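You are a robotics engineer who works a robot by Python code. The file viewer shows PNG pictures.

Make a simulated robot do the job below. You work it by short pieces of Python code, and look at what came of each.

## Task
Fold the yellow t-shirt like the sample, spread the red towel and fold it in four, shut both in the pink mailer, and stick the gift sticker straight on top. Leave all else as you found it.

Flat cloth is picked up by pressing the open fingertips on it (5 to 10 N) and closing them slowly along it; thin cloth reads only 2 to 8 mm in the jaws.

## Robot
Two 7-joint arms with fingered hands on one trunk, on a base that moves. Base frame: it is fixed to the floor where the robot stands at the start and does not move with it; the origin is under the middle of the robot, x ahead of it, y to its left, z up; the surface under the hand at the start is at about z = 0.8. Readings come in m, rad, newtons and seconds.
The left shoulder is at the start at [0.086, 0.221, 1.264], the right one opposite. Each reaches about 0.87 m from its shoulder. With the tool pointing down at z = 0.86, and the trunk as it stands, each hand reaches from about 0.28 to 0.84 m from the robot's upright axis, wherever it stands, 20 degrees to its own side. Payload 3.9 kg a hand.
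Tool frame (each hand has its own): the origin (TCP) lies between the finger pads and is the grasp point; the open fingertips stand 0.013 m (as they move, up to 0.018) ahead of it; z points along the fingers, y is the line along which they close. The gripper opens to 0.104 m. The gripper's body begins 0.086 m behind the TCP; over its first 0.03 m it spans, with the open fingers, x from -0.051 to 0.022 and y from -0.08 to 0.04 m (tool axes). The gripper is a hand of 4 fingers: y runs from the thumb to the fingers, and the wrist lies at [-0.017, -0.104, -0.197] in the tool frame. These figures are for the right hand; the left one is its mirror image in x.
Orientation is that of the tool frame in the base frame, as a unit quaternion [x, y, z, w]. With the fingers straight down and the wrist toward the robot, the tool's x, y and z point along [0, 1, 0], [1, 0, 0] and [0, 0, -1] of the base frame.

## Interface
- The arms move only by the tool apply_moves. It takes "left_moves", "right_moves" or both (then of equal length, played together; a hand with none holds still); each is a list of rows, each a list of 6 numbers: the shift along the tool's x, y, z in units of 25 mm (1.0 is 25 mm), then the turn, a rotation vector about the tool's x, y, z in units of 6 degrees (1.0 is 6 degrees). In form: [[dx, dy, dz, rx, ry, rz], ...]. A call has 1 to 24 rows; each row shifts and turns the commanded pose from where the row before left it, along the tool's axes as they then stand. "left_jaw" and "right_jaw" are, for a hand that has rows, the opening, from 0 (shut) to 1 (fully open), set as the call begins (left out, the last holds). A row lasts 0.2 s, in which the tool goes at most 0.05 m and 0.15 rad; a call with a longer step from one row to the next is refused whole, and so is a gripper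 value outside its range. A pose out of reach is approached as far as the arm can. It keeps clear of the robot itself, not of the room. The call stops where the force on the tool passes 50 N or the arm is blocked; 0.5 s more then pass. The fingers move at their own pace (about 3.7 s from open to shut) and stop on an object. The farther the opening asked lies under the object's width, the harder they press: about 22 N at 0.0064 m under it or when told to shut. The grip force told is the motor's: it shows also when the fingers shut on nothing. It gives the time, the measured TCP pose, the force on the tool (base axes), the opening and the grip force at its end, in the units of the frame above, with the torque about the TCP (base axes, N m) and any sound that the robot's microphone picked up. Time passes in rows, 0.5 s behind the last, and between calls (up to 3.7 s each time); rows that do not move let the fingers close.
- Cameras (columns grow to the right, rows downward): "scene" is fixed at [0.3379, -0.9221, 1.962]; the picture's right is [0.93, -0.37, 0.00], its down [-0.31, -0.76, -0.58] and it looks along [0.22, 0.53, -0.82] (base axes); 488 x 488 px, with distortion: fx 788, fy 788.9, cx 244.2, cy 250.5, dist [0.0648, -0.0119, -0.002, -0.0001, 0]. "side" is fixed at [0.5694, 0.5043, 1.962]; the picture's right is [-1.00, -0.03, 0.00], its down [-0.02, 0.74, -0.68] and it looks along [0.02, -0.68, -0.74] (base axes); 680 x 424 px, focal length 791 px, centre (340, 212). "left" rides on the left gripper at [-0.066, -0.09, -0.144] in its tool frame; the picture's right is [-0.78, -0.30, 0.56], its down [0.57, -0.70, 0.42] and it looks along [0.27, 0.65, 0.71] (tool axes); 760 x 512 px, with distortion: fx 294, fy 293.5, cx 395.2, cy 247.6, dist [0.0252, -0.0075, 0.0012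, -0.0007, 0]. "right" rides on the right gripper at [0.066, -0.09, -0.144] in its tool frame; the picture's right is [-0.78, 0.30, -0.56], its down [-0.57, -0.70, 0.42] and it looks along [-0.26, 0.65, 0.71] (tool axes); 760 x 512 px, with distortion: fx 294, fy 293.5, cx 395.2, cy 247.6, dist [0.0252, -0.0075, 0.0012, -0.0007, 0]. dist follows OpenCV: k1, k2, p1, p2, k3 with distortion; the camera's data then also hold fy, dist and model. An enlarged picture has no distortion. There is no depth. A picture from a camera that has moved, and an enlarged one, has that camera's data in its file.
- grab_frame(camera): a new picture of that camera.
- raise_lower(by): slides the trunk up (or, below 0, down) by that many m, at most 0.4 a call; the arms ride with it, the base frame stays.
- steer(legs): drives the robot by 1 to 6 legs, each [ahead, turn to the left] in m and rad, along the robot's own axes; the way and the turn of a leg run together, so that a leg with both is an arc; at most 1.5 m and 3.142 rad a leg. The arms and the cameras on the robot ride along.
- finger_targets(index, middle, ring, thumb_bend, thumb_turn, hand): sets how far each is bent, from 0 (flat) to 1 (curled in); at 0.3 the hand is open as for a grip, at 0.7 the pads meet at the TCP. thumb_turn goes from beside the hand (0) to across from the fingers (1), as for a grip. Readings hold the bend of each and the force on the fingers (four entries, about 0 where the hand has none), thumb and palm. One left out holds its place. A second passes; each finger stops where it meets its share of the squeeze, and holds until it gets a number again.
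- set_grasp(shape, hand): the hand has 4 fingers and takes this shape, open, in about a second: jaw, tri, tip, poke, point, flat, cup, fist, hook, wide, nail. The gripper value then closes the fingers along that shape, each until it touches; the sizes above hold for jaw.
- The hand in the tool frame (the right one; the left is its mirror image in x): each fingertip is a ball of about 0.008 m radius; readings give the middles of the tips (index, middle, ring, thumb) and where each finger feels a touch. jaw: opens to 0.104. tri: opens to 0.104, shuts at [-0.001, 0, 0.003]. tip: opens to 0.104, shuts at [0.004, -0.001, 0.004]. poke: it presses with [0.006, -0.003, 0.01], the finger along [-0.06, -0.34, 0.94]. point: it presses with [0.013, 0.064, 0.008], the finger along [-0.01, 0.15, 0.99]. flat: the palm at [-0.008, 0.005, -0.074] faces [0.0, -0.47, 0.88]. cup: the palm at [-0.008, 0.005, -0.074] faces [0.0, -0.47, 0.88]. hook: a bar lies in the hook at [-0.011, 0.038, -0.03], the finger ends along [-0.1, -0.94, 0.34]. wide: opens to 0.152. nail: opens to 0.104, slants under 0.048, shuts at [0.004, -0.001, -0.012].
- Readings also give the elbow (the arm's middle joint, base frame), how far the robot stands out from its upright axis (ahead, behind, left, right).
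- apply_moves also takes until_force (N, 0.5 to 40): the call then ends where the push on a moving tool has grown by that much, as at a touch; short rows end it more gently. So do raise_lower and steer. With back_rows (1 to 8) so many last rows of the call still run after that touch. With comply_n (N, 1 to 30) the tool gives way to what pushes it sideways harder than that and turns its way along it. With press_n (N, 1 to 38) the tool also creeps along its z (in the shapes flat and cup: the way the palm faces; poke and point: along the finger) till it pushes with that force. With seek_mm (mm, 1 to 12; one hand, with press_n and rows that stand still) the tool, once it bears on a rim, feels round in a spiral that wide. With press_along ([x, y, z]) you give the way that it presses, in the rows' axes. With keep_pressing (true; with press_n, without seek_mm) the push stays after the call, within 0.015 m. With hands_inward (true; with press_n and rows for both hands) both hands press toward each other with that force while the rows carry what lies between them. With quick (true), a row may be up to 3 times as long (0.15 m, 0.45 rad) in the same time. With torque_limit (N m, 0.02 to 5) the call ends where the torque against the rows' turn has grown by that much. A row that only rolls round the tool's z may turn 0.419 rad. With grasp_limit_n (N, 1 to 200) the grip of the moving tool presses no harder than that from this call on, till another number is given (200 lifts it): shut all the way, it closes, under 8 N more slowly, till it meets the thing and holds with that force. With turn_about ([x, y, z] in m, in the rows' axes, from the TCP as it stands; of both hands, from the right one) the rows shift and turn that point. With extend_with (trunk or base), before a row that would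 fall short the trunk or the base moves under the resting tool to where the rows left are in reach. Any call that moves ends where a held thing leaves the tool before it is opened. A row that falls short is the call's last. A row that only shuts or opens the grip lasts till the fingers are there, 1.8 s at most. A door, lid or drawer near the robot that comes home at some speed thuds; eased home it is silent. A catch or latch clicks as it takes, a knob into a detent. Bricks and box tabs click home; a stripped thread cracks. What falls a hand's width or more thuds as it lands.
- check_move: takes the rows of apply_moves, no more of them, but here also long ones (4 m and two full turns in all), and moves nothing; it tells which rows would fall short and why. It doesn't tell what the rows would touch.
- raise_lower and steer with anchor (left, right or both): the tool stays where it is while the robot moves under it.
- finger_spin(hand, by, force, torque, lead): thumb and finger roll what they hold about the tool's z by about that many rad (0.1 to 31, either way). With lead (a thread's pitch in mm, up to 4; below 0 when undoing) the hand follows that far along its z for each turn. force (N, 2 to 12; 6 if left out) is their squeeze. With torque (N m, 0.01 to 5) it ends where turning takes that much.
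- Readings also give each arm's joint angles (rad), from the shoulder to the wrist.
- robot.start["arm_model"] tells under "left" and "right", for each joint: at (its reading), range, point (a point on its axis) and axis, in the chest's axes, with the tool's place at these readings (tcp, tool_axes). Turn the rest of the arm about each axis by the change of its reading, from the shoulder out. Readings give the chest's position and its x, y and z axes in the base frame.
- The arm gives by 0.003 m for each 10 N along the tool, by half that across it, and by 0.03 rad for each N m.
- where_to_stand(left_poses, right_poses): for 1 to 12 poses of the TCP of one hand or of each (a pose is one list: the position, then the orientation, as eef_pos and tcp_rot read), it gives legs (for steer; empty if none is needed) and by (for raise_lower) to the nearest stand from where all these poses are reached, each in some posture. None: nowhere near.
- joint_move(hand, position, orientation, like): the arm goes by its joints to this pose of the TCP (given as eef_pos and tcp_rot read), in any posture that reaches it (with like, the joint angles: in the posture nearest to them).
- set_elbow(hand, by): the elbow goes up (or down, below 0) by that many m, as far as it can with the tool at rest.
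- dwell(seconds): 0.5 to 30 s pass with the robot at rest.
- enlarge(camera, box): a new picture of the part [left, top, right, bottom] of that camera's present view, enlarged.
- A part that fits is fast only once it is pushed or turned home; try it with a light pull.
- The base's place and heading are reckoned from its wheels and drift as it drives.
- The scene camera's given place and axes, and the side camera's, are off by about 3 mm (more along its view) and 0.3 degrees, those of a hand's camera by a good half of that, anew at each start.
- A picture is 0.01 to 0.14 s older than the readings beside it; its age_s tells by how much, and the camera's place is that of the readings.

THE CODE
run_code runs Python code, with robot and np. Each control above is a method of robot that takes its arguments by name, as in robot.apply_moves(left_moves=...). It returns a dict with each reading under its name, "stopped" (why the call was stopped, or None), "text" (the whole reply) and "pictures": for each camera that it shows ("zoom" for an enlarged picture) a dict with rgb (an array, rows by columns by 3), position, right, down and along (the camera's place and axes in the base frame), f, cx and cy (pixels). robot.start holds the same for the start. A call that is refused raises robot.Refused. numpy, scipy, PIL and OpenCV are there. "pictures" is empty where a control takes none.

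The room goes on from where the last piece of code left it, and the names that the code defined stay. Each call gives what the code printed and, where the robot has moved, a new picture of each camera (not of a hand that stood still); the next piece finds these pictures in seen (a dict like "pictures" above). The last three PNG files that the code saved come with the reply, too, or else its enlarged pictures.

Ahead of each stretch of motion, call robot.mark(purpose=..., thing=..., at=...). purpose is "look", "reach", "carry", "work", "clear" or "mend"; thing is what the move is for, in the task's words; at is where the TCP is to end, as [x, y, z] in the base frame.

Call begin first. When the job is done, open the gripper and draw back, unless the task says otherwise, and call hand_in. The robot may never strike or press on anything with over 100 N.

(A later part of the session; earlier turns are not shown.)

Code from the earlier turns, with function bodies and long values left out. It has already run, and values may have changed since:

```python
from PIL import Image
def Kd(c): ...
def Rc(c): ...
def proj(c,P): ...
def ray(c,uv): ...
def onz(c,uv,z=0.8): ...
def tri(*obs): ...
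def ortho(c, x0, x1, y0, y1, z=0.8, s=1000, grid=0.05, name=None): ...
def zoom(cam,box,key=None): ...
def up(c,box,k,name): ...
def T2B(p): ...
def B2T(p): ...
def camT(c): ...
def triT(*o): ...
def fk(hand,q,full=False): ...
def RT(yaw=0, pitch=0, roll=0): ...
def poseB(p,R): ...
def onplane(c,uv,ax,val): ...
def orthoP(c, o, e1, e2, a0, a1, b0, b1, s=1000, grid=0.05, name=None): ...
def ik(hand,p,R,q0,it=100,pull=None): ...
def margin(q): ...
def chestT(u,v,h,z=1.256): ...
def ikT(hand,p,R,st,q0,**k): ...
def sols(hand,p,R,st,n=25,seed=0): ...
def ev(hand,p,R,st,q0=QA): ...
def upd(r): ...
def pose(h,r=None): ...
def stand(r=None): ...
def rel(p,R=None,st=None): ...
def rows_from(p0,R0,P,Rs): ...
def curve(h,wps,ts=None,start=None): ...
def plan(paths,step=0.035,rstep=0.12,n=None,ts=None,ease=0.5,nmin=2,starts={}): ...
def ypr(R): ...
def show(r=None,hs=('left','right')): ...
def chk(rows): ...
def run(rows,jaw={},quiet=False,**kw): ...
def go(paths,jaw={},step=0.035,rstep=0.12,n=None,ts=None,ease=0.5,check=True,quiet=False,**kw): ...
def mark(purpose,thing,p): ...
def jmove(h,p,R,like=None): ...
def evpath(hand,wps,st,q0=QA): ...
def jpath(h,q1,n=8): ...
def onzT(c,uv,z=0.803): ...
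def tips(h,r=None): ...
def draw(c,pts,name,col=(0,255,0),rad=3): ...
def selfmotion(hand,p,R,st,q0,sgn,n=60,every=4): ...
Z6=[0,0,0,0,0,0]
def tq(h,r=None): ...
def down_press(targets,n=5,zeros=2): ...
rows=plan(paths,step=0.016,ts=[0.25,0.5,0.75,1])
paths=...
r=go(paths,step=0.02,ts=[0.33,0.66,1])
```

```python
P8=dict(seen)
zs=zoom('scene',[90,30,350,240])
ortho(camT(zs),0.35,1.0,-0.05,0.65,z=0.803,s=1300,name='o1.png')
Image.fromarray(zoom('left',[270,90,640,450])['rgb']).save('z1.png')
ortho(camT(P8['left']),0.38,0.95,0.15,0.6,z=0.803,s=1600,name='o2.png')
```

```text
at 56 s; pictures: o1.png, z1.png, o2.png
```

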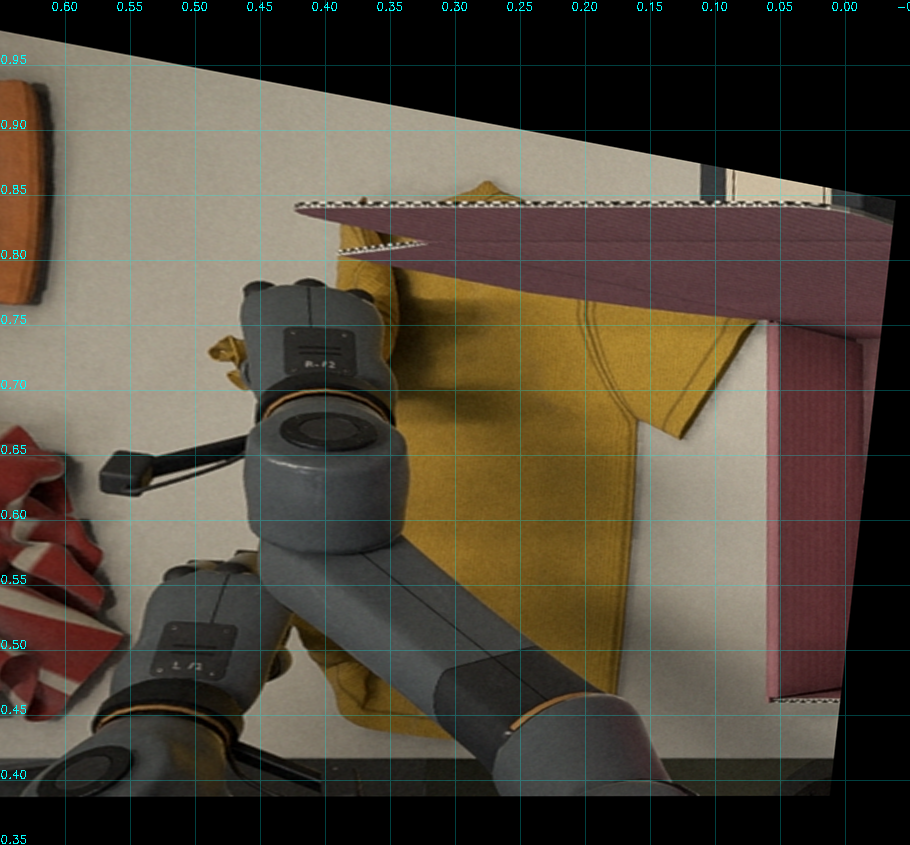

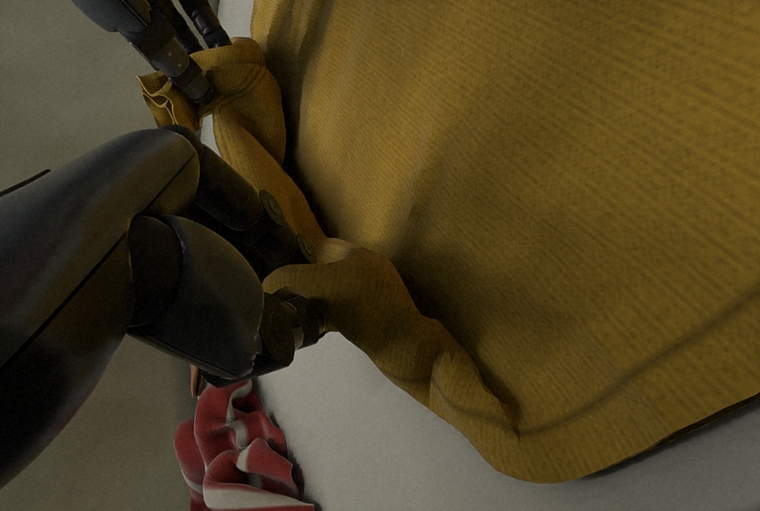

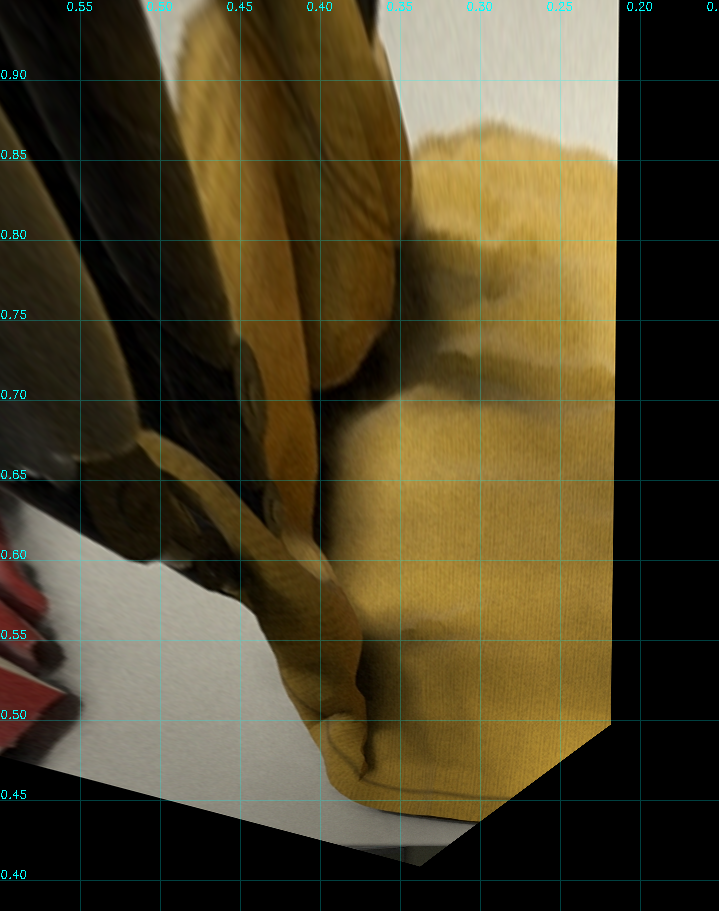

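```python
r=run({'left':[Z6]},jaw={'left':0.0},grasp_limit_n=1.5,quiet=True); show(r,['left'])
r=go({'left':[([0.507,0.378,0.85],RT(-8,0,36))]},n=6)
Image.fromarray(zoom('left',[270,90,640,450])['rgb']).save('z1.png')
```

```text
left [0.5343 0.3814 0.8588] (np.float64(-8.0), array([ 0.082,  0.579, -0.811])) F [ 0.1 -0.1 -0.2] w 0.0013 g 4.5 ff [0.1, 0.1, 0.0, 0.1, 0.1, 0.0] elb [0.35 0.63 1.04] q [ 0.52  0.58 -1.43  2.02 -0.21 -1.88  1.09]
   left_mean force : [0.21, -0.18, -0.21]
   right_mean force : [-0.43, 0.32, 0.73]
   left joints allow a turn about the tool's z of : [1.92, -1.047]
t 56.4 stand [0.122 0.288 0.073 1.256]
left [0.5069 0.3785 0.85  ] (np.float64(-8.0), array([ 0.083,  0.586, -0.806])) F [ 2.  -0.2 -0.1] w 0.0008 g 0.9 ff [0.0, 0.0, 0.0, 0.0, 0.1, 0.0] elb [0.34 0.63 1.03] q [ 0.5   0.57 -1.49  2.04 -0.25 -1.92  1.14]
right [0.7184 0.3545 0.8744] (np.float64(3.0), array([-0.036,  0.706, -0.707])) F [-2.1  0.5  0.6] w 0.0025 g 22.4 ff [0.1, 0.0, 0.1, 0.0, 0.1, 0.0] elb [ 0.38 -0.05  1.06] q [ 0.61  0.58 -1.09  1.58  0.4  -0.46  1.53]
   left joints allow a turn about the tool's z of : [2.094, -1.047]
t 58.2 stand [0.122 0.288 0.073 1.256]
at 58 s; pictures: scene, left, side, z1.png
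```

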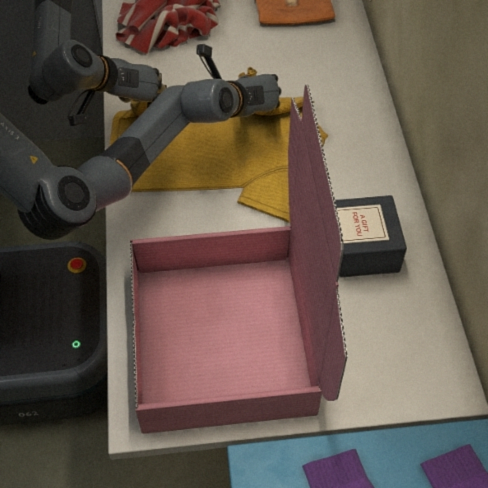

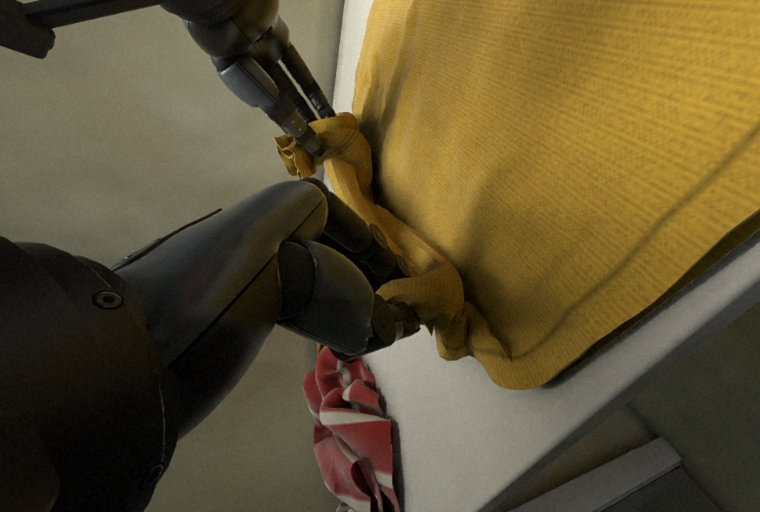

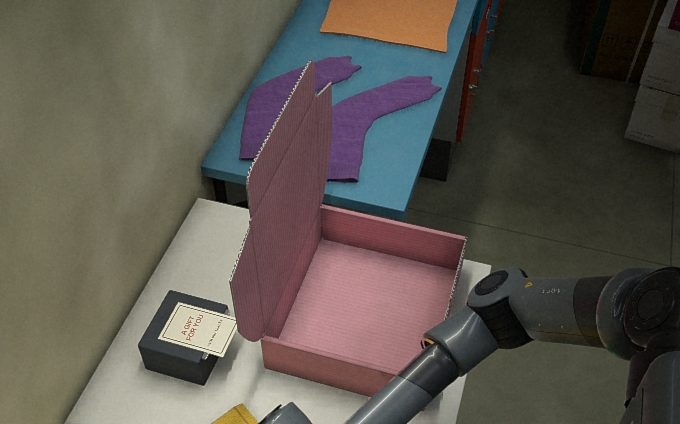

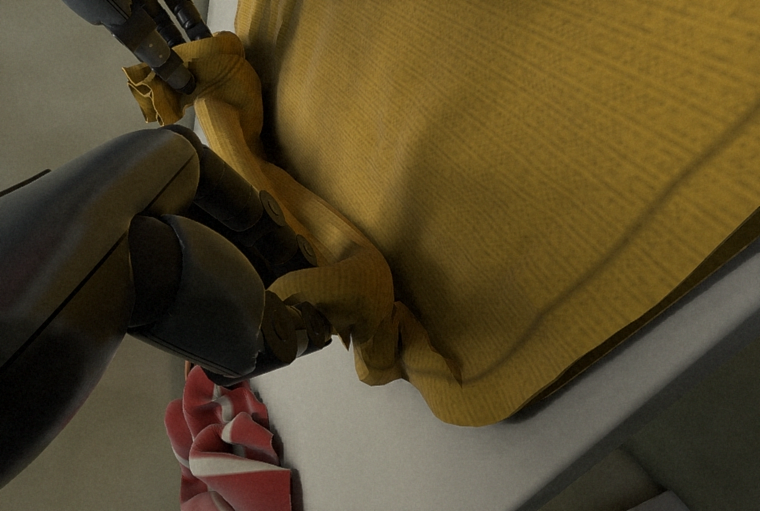

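```python
r=go({'left':[([0.478,0.43,0.872],RT(-6,0,25))],'right':[([0.719,0.41,0.895],RT(5,0,35))]},n=9)
Image.fromarray(zoom('left',[270,90,640,450])['rgb']).save('z1.png')
```

```text
left [0.4784 0.4301 0.8721] (np.float64(-6.1), array([ 0.044,  0.418, -0.907])) F [ 3.3 -0.3  0.2] w 0.0008 g 1.6 ff [0.1, 0.0, 0.0, 0.1, 0.1, 0.0] elb [0.29 0.71 1.07] q [ 0.35  0.87 -1.4   2.34 -0.25 -1.76  1.22]
right [0.7191 0.4107 0.8953] (np.float64(5.0), array([-0.052,  0.574, -0.817])) F [-3.6  0.1 -0.1] w 0.0006 g 21.8 ff [0.0, 0.0, 0.1, 0.1, 0.0, 0.0] elb [ 0.42 -0.01  1.08] q [ 0.77  0.45 -1.16  1.54  0.39 -0.7   1.54]
   left joints allow a turn about the tool's z of : [2.443, -1.396]
   right joints allow a turn about the tool's z of : [1.92, -1.745]
t 60.5 stand [0.122 0.288 0.073 1.257]
at 61 s; pictures: scene, right, left, side, z1.png
```

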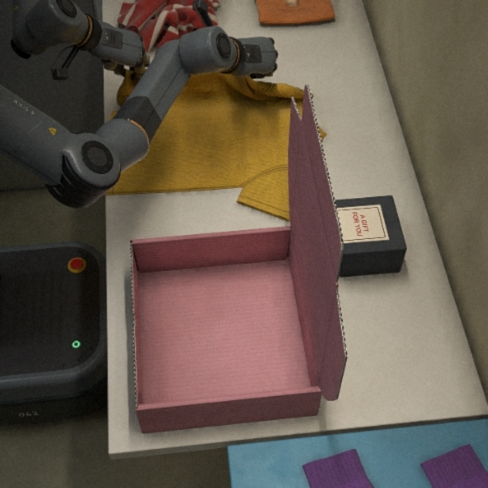

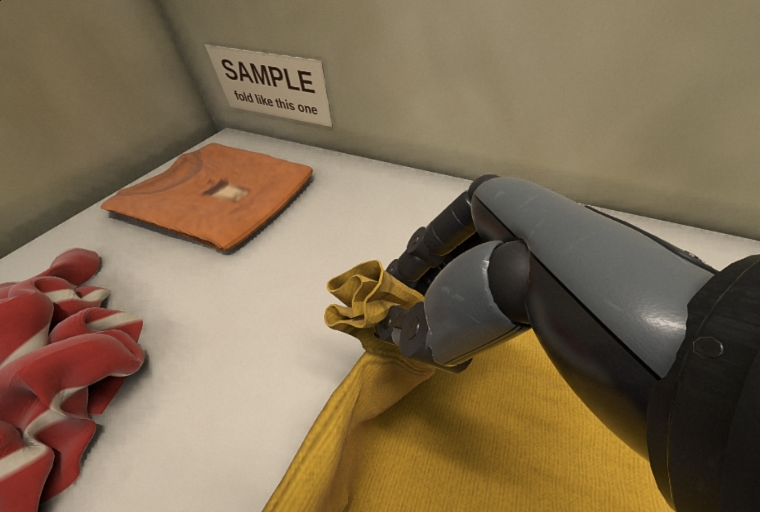

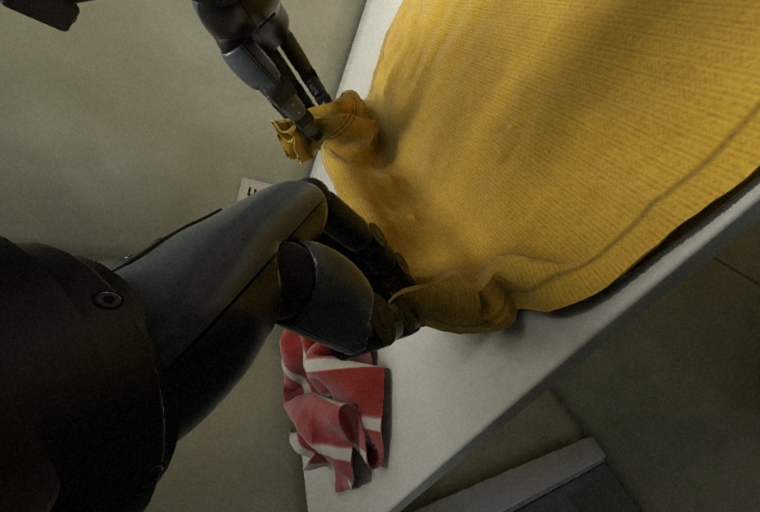

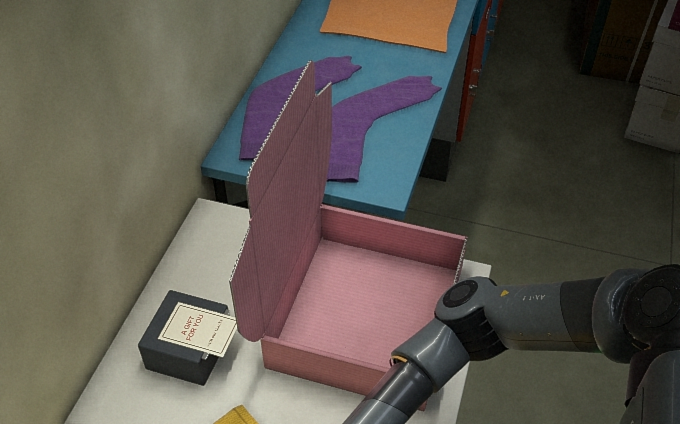

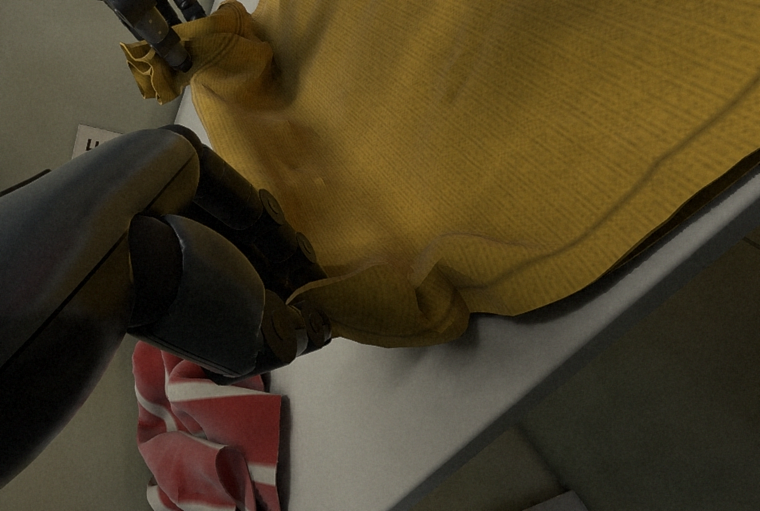

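```python
P9=dict(seen)
zs=zoom('scene',[90,30,350,240])
ortho(camT(zs),0.35,1.0,-0.05,0.65,z=0.803,s=1300,name='o1.png')
Image.fromarray(zoom('scene',[90,40,190,140])['rgb']).save('z1.png')
ortho(camT(P9['left']),0.38,0.95,0.15,0.6,z=0.805,s=1600,name='o2.png')
```

```text
at 61 s; pictures: o1.png, z1.png, o2.png
```

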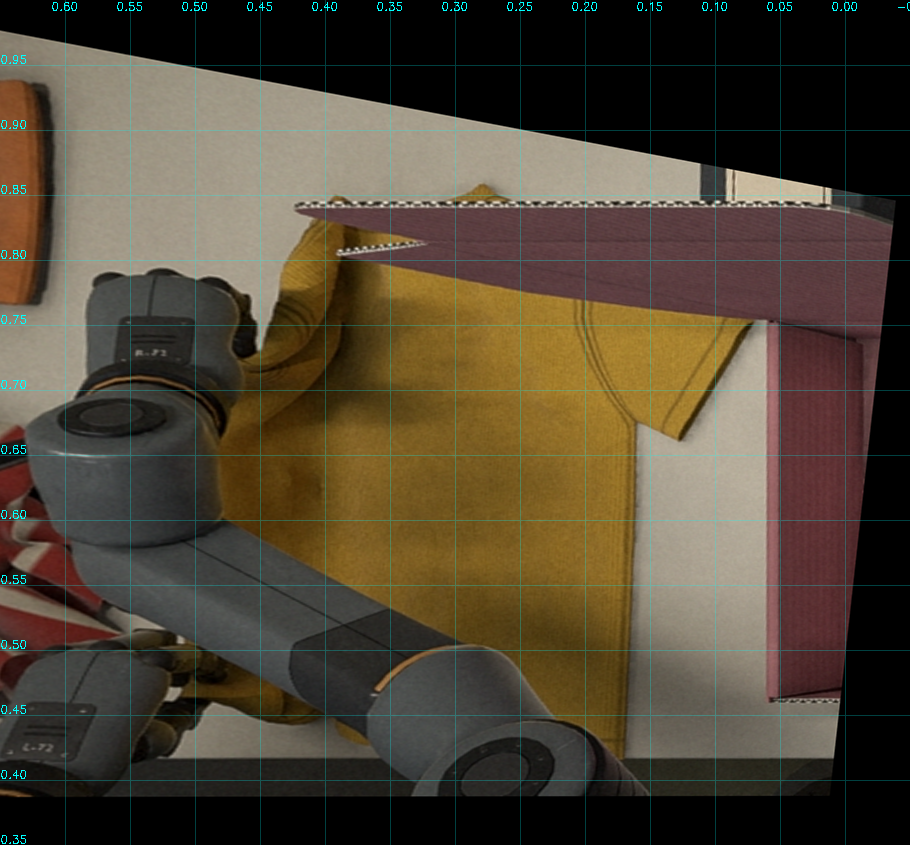

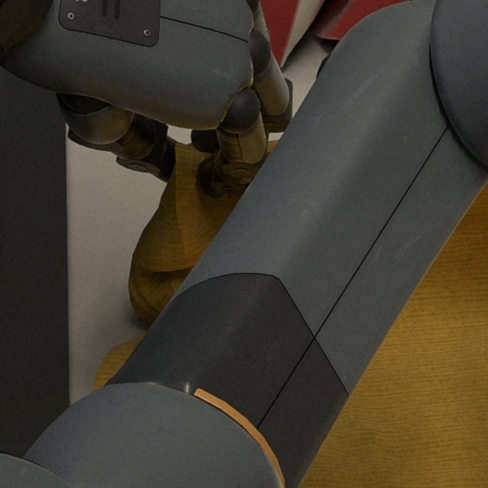

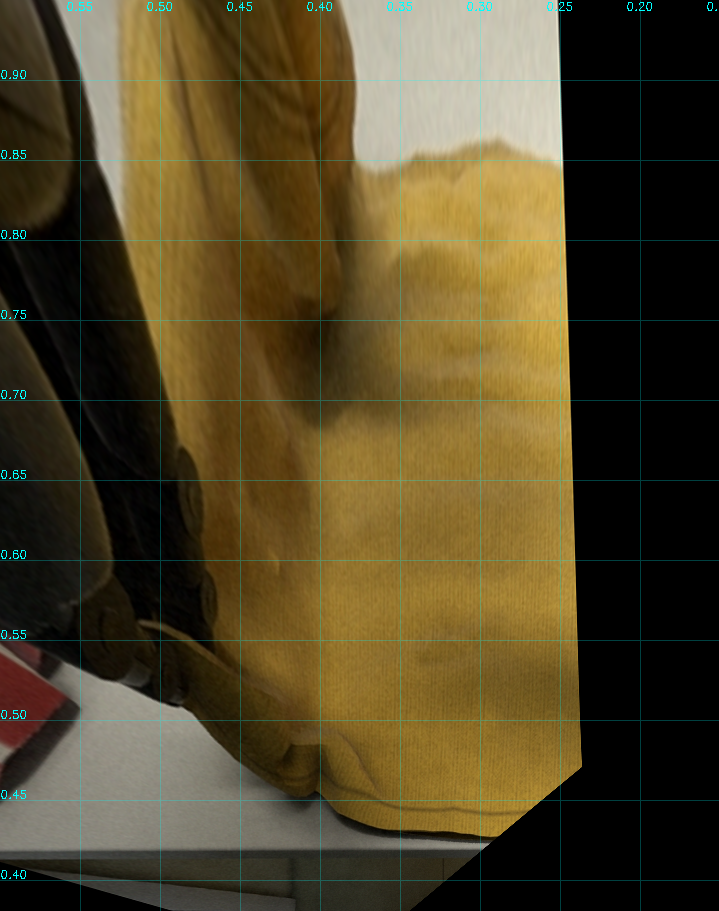

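```python
mark('work','yellow t-shirt',[0.715,0.325,0.845])
r=go({'left':[([0.458,0.44,0.858],RT(-5,0,25))],'right':[([0.715,0.415,0.885],RT(5,0,35))]},n=6,grasp_limit_n=None) if False else None
rows=plan({'left':[([0.457,0.44,0.857],RT(-5,0,25))]},n=6)
print(chk(rows))
r=run(rows,grasp_limit_n=1.0)
Image.fromarray(zoom('left',[270,90,640,450])['rgb']).save('z1.png')
```

```text
every row is in reach
left [0.4569 0.4393 0.8558] (np.float64(-5.2), array([ 0.042,  0.417, -0.908])) F [ 3.4 -0.2  0.2] w 0.0 g 0.6 ff [0.0, 0.1, 0.0, 0.0, 0.0, 0.0] elb [0.28 0.72 1.07] q [ 0.31  0.91 -1.46  2.35 -0.32 -1.74  1.28]
right [0.7188 0.4104 0.8944] (np.float64(4.9), array([-0.052,  0.574, -0.817])) F [-3.2  0.  -0.6] w 0.0 g 22.1 ff [0.0, 0.0, 0.1, 0.0, 0.0, 0.0] elb [ 0.42 -0.01  1.08] q [ 0.78  0.46 -1.16  1.54  0.39 -0.7   1.54]
   left joints allow a turn about the tool's z of : [2.793, -1.396]
t 62.3 stand [0.122 0.288 0.073 1.255]
at 63 s; pictures: scene, left, side, z1.png
```

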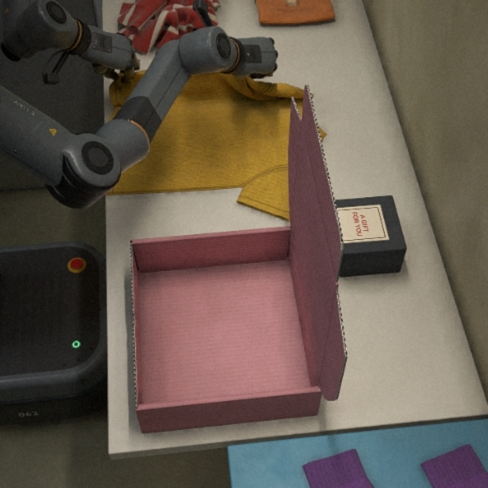

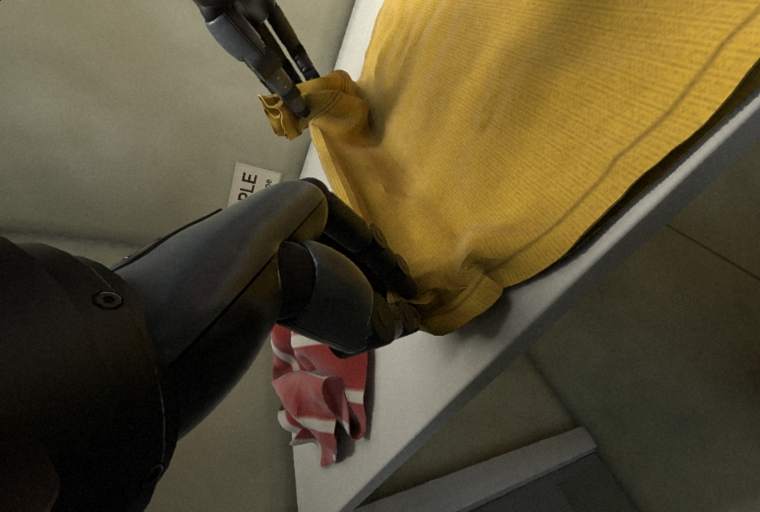

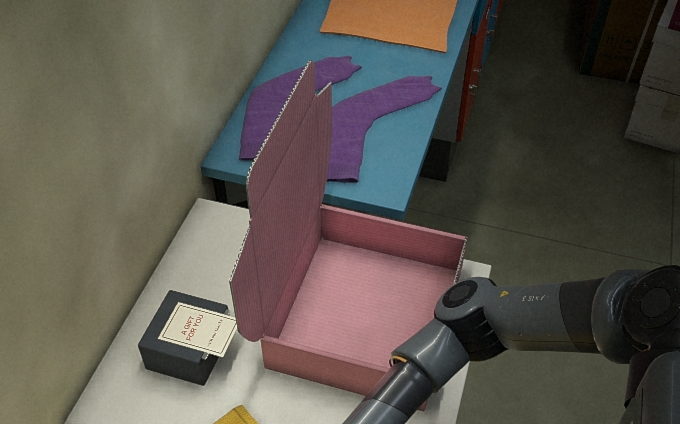

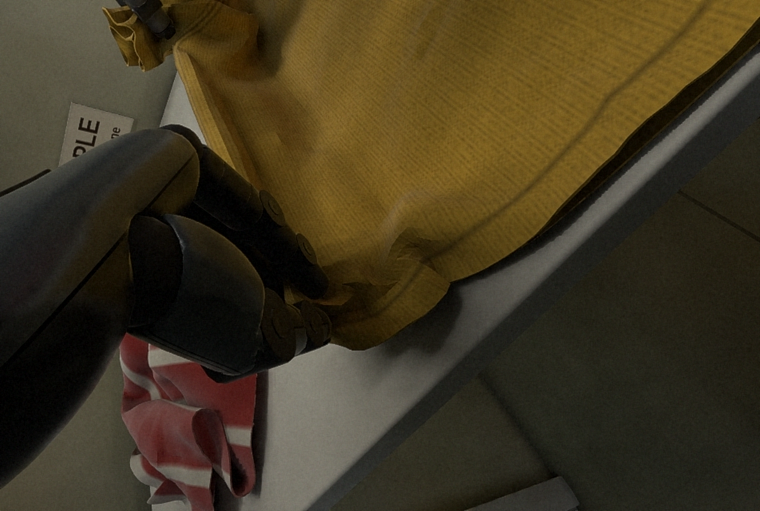

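```python
paths={'left':[([0.462,0.468,0.853],RT(-5,0,22)),([0.462,0.435,0.872],RT(-5,0,28)),([0.462,0.392,0.86],RT(-8,0,35)),([0.462,0.368,0.833],RT(-10,0,38))],
      'right':[([0.717,0.45,0.89],RT(5,0,32)),([0.717,0.41,0.90],RT(3,0,40)),([0.717,0.35,0.878],RT(0,0,48)),([0.717,0.318,0.845],RT(-3,0,54))]}
rows=plan(paths,step=0.02,ts=[0.22,0.47,0.76,1]); print(len(rows['left']),chk(rows))
if 'short' not in chk(rows):
    r=run({'left':[Z6]},grasp_limit_n=4,quiet=True)
    r=run(rows)
    Image.fromarray(zoom('left',[270,90,640,450])['rgb']).save('z1.png')
```

```text
15 every row is in reach
left [0.4624 0.3675 0.833 ] (np.float64(-9.5), array([ 0.094,  0.61 , -0.787])) F [ 2.3 -0.4  0.1] w 0.0006 g 4.1 ff [0.0, 0.0, 0.1, 0.1, 0.0, 0.1] elb [0.32 0.62 1.02] q [ 0.44  0.52 -1.58  2.02 -0.34 -1.97  1.15]
right [0.7173 0.3173 0.8457] (np.float64(-2.8), array([ 0.04 ,  0.806, -0.591])) F [-2.6  0.7  1.6] w 0.0 g 22.4 ff [0.0, 0.1, 0.0, 0.1, 0.0, 0.0] elb [ 0.34 -0.05  1.03] q [ 0.43  0.56 -0.98  1.51  0.3  -0.27  1.58]
   left joints allow a turn about the tool's z of : [2.793, -1.047]
   right joints allow a turn about the tool's z of : [2.443, -1.396]
t 66.5 stand [0.122 0.288 0.073 1.256]
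at 67 s; pictures: scene, right, left, side, z1.png
```

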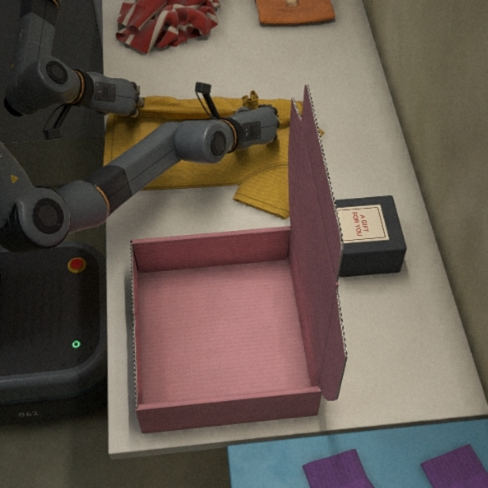

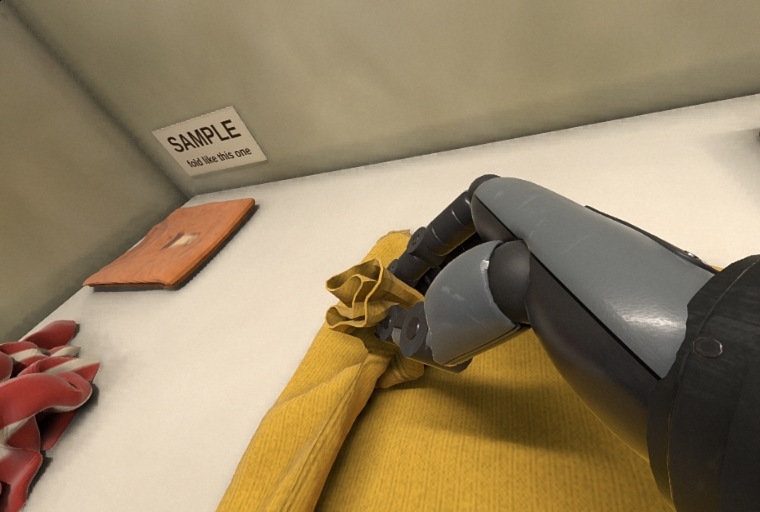

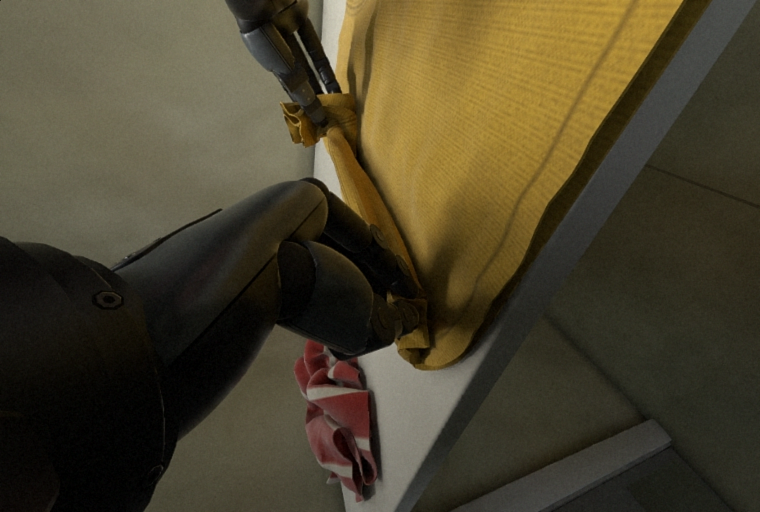

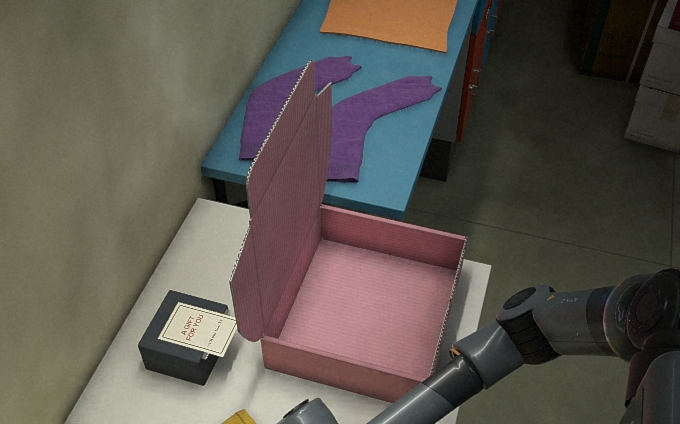

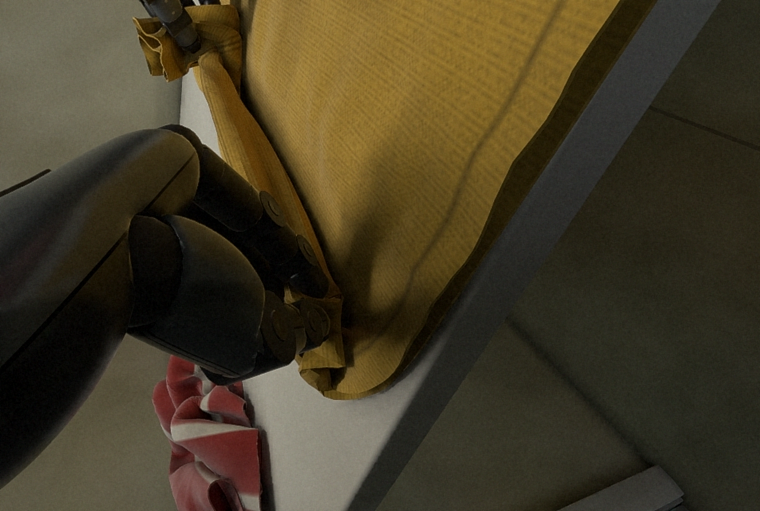

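```python
P10=dict(seen)
zs=zoom('scene',[90,30,350,240])
ortho(camT(zs),0.35,1.0,-0.05,0.65,z=0.805,s=1300,name='o1.png')
ortho(camT(P10['right']),0.5,0.95,0.15,0.6,z=0.81,s=1600,name='o2.png')
Image.fromarray(zoom('scene',[100,70,310,150])['rgb']).save('z1.png')
```

```text
at 67 s; pictures: o1.png, o2.png, z1.png
```

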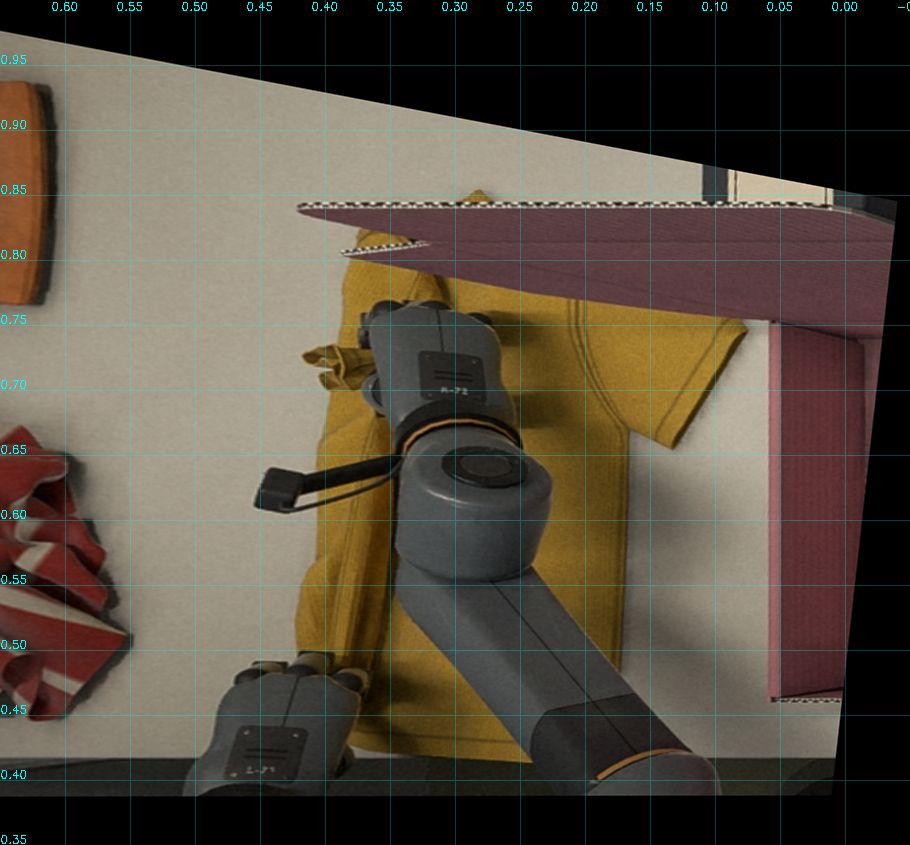

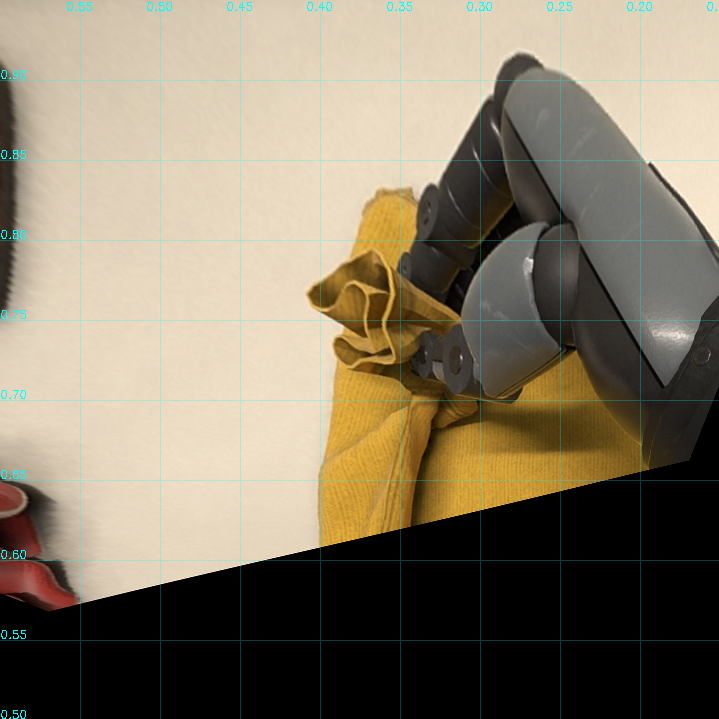

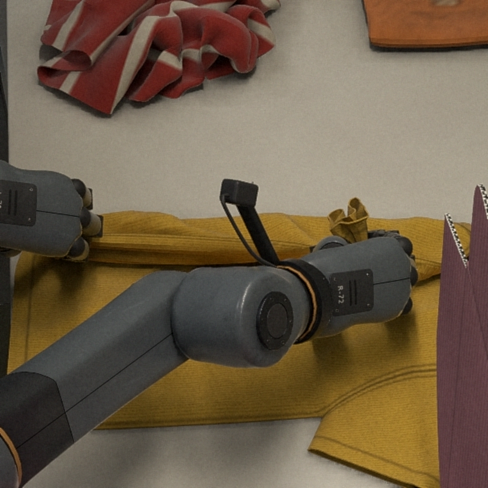

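```python
r=run({'left':[Z6]},grasp_limit_n=15,quiet=True)
rows=plan({'right':[([0.728,0.36,0.878],RT(0,0,45)),([0.745,0.42,0.892],RT(3,0,35))]},n=9); print(chk(rows))
r=run(rows,grasp_limit_n=1.0)
Image.fromarray(zoom('right',[250,200,520,480])['rgb']).save('z1.png')
Image.fromarray(zoom('left',[270,60,640,420])['rgb']).save('z2.png')
```

```text
every row is in reach
left [0.4629 0.3687 0.8335] (np.float64(-9.4), array([ 0.095,  0.609, -0.788])) F [4.1 0.9 0.7] w 0.0 g 15.2 ff [0.0, 0.1, 0.0, 0.0, 0.0, 0.1] elb [0.32 0.62 1.02] q [ 0.44  0.52 -1.58  2.02 -0.34 -1.97  1.15]
right [0.7448 0.4201 0.8925] (np.float64(3.1), array([-0.034,  0.574, -0.818])) F [-4.2 -0.7 -0.1] w 0.0 g 0.8 ff [0.0, 0.1, 0.2, 0.0, 0.0, 0.0] elb [0.43 0.02 1.08] q [ 0.83  0.39 -1.17  1.41  0.41 -0.68  1.56]
   right joints allow a turn about the tool's z of : [1.571, -1.396]
t 70.1 stand [0.122 0.288 0.073 1.256]
at 70 s; pictures: scene, right, side, z1.png, z2.png
```

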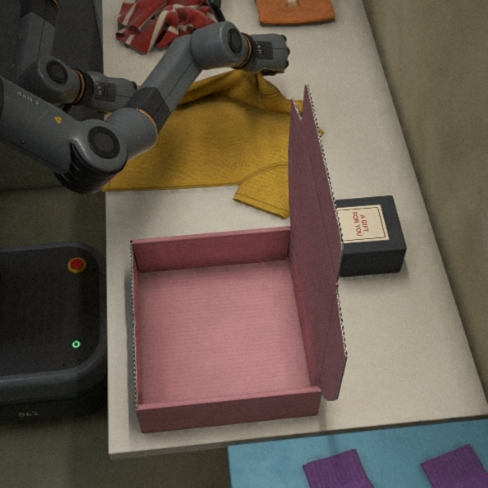

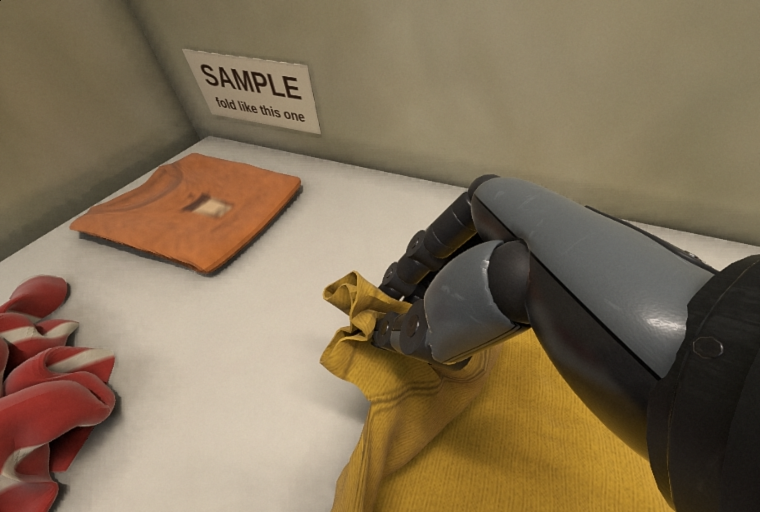

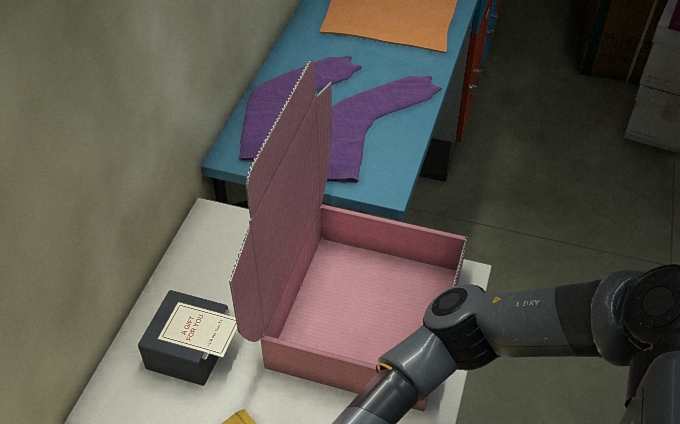

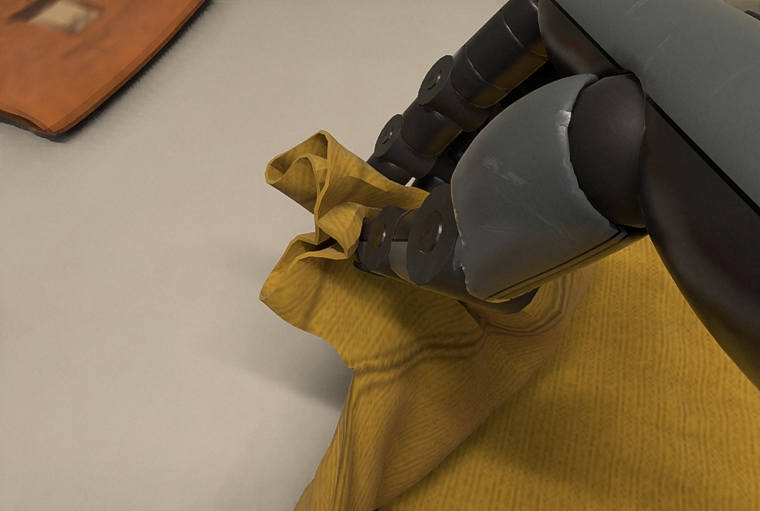

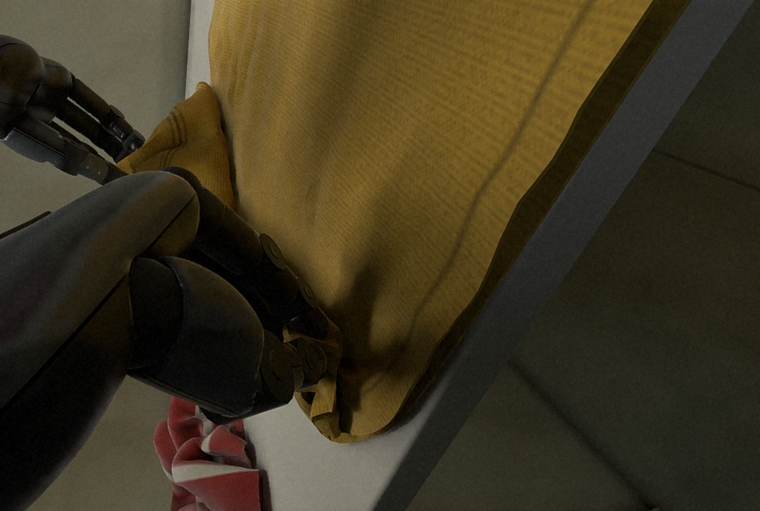

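```python
r=go({'right':[([0.762,0.478,0.893],RT(5,0,28))]},n=6)
Image.fromarray(zoom('right',[250,200,560,512])['rgb']).save('z1.png')
Image.fromarray(zoom('scene',[190,40,340,190])['rgb']).save('z2.png')
```

```text
STOPPED: stopped in row 6 (right hand): the held thing left the tool; the commanded pose is now the measured one
left [0.4617 0.3683 0.833 ] (np.float64(-9.5), array([ 0.096,  0.609, -0.788])) F [ 0.1  0.1 -0.3] w 0.0 g 15.2 ff [0.1, 0.1, 0.2, 0.1, 0.0, 0.0] elb [0.32 0.62 1.02] q [ 0.44  0.52 -1.58  2.02 -0.34 -1.97  1.15]
right [0.7635 0.478  0.8932] (np.float64(4.9), array([-0.035,  0.474, -0.88 ])) F [-0.4 -0.1  0.6] w 0.0 g 0.4 ff [0.0, 0.0, 0.0, 0.0, 0.0, 0.0] elb [0.45 0.09 1.1 ] q [ 0.98  0.17 -1.22  1.14  0.47 -0.73  1.48]
   right joints allow a turn about the tool's z of : [0.873, -0.698]
   stopped in row 6 (right hand) : the held thing left the tool; the commanded pose is now the measured one
t 71.9 stand [0.122 0.288 0.073 1.256]
at 72 s; pictures: scene, right, side, z1.png, z2.png
```

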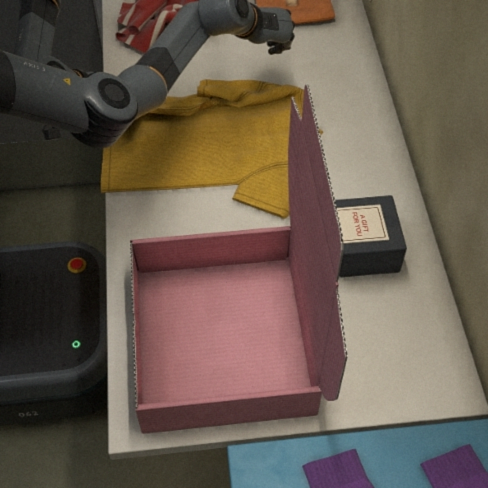

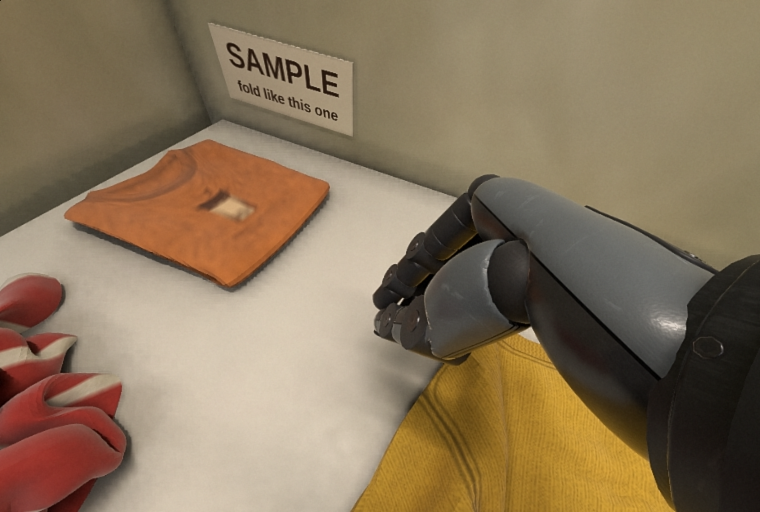

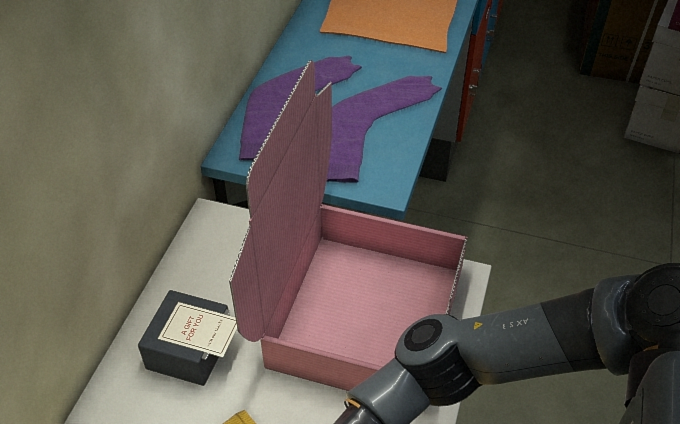

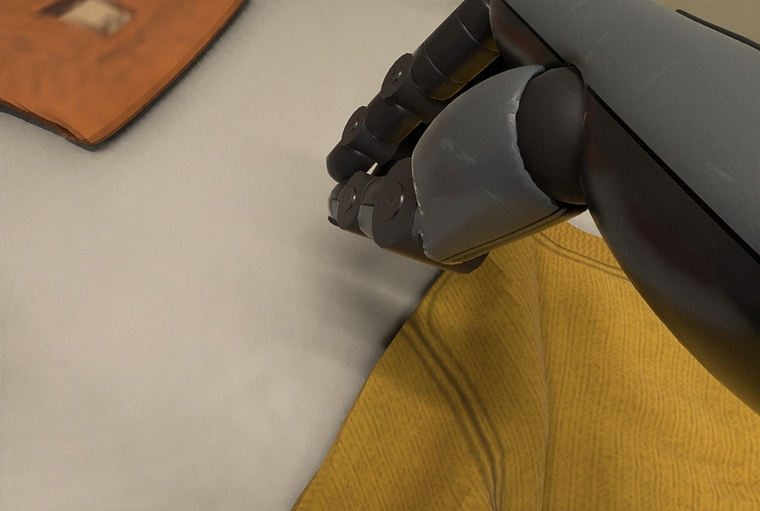

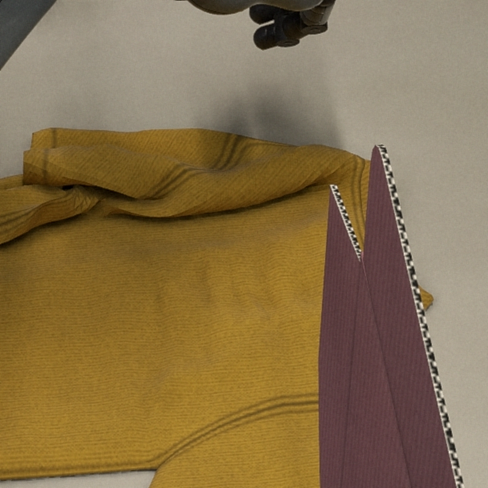

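```python
P11={k:robot.grab_frame(camera=k)['pictures'][k] for k in ('left','right')}
zs=zoom('scene',[90,30,350,240])
ortho(camT(zs),0.35,1.0,0.0,0.65,z=0.81,s=1400,name='o1.png')
Image.fromarray(zoom('scene',[170,60,270,130])['rgb']).save('z1.png')
Image.fromarray(zoom('left',[270,60,640,420])['rgb']).save('z2.png')
```

```text
at 72 s; pictures: o1.png, z1.png, z2.png
```

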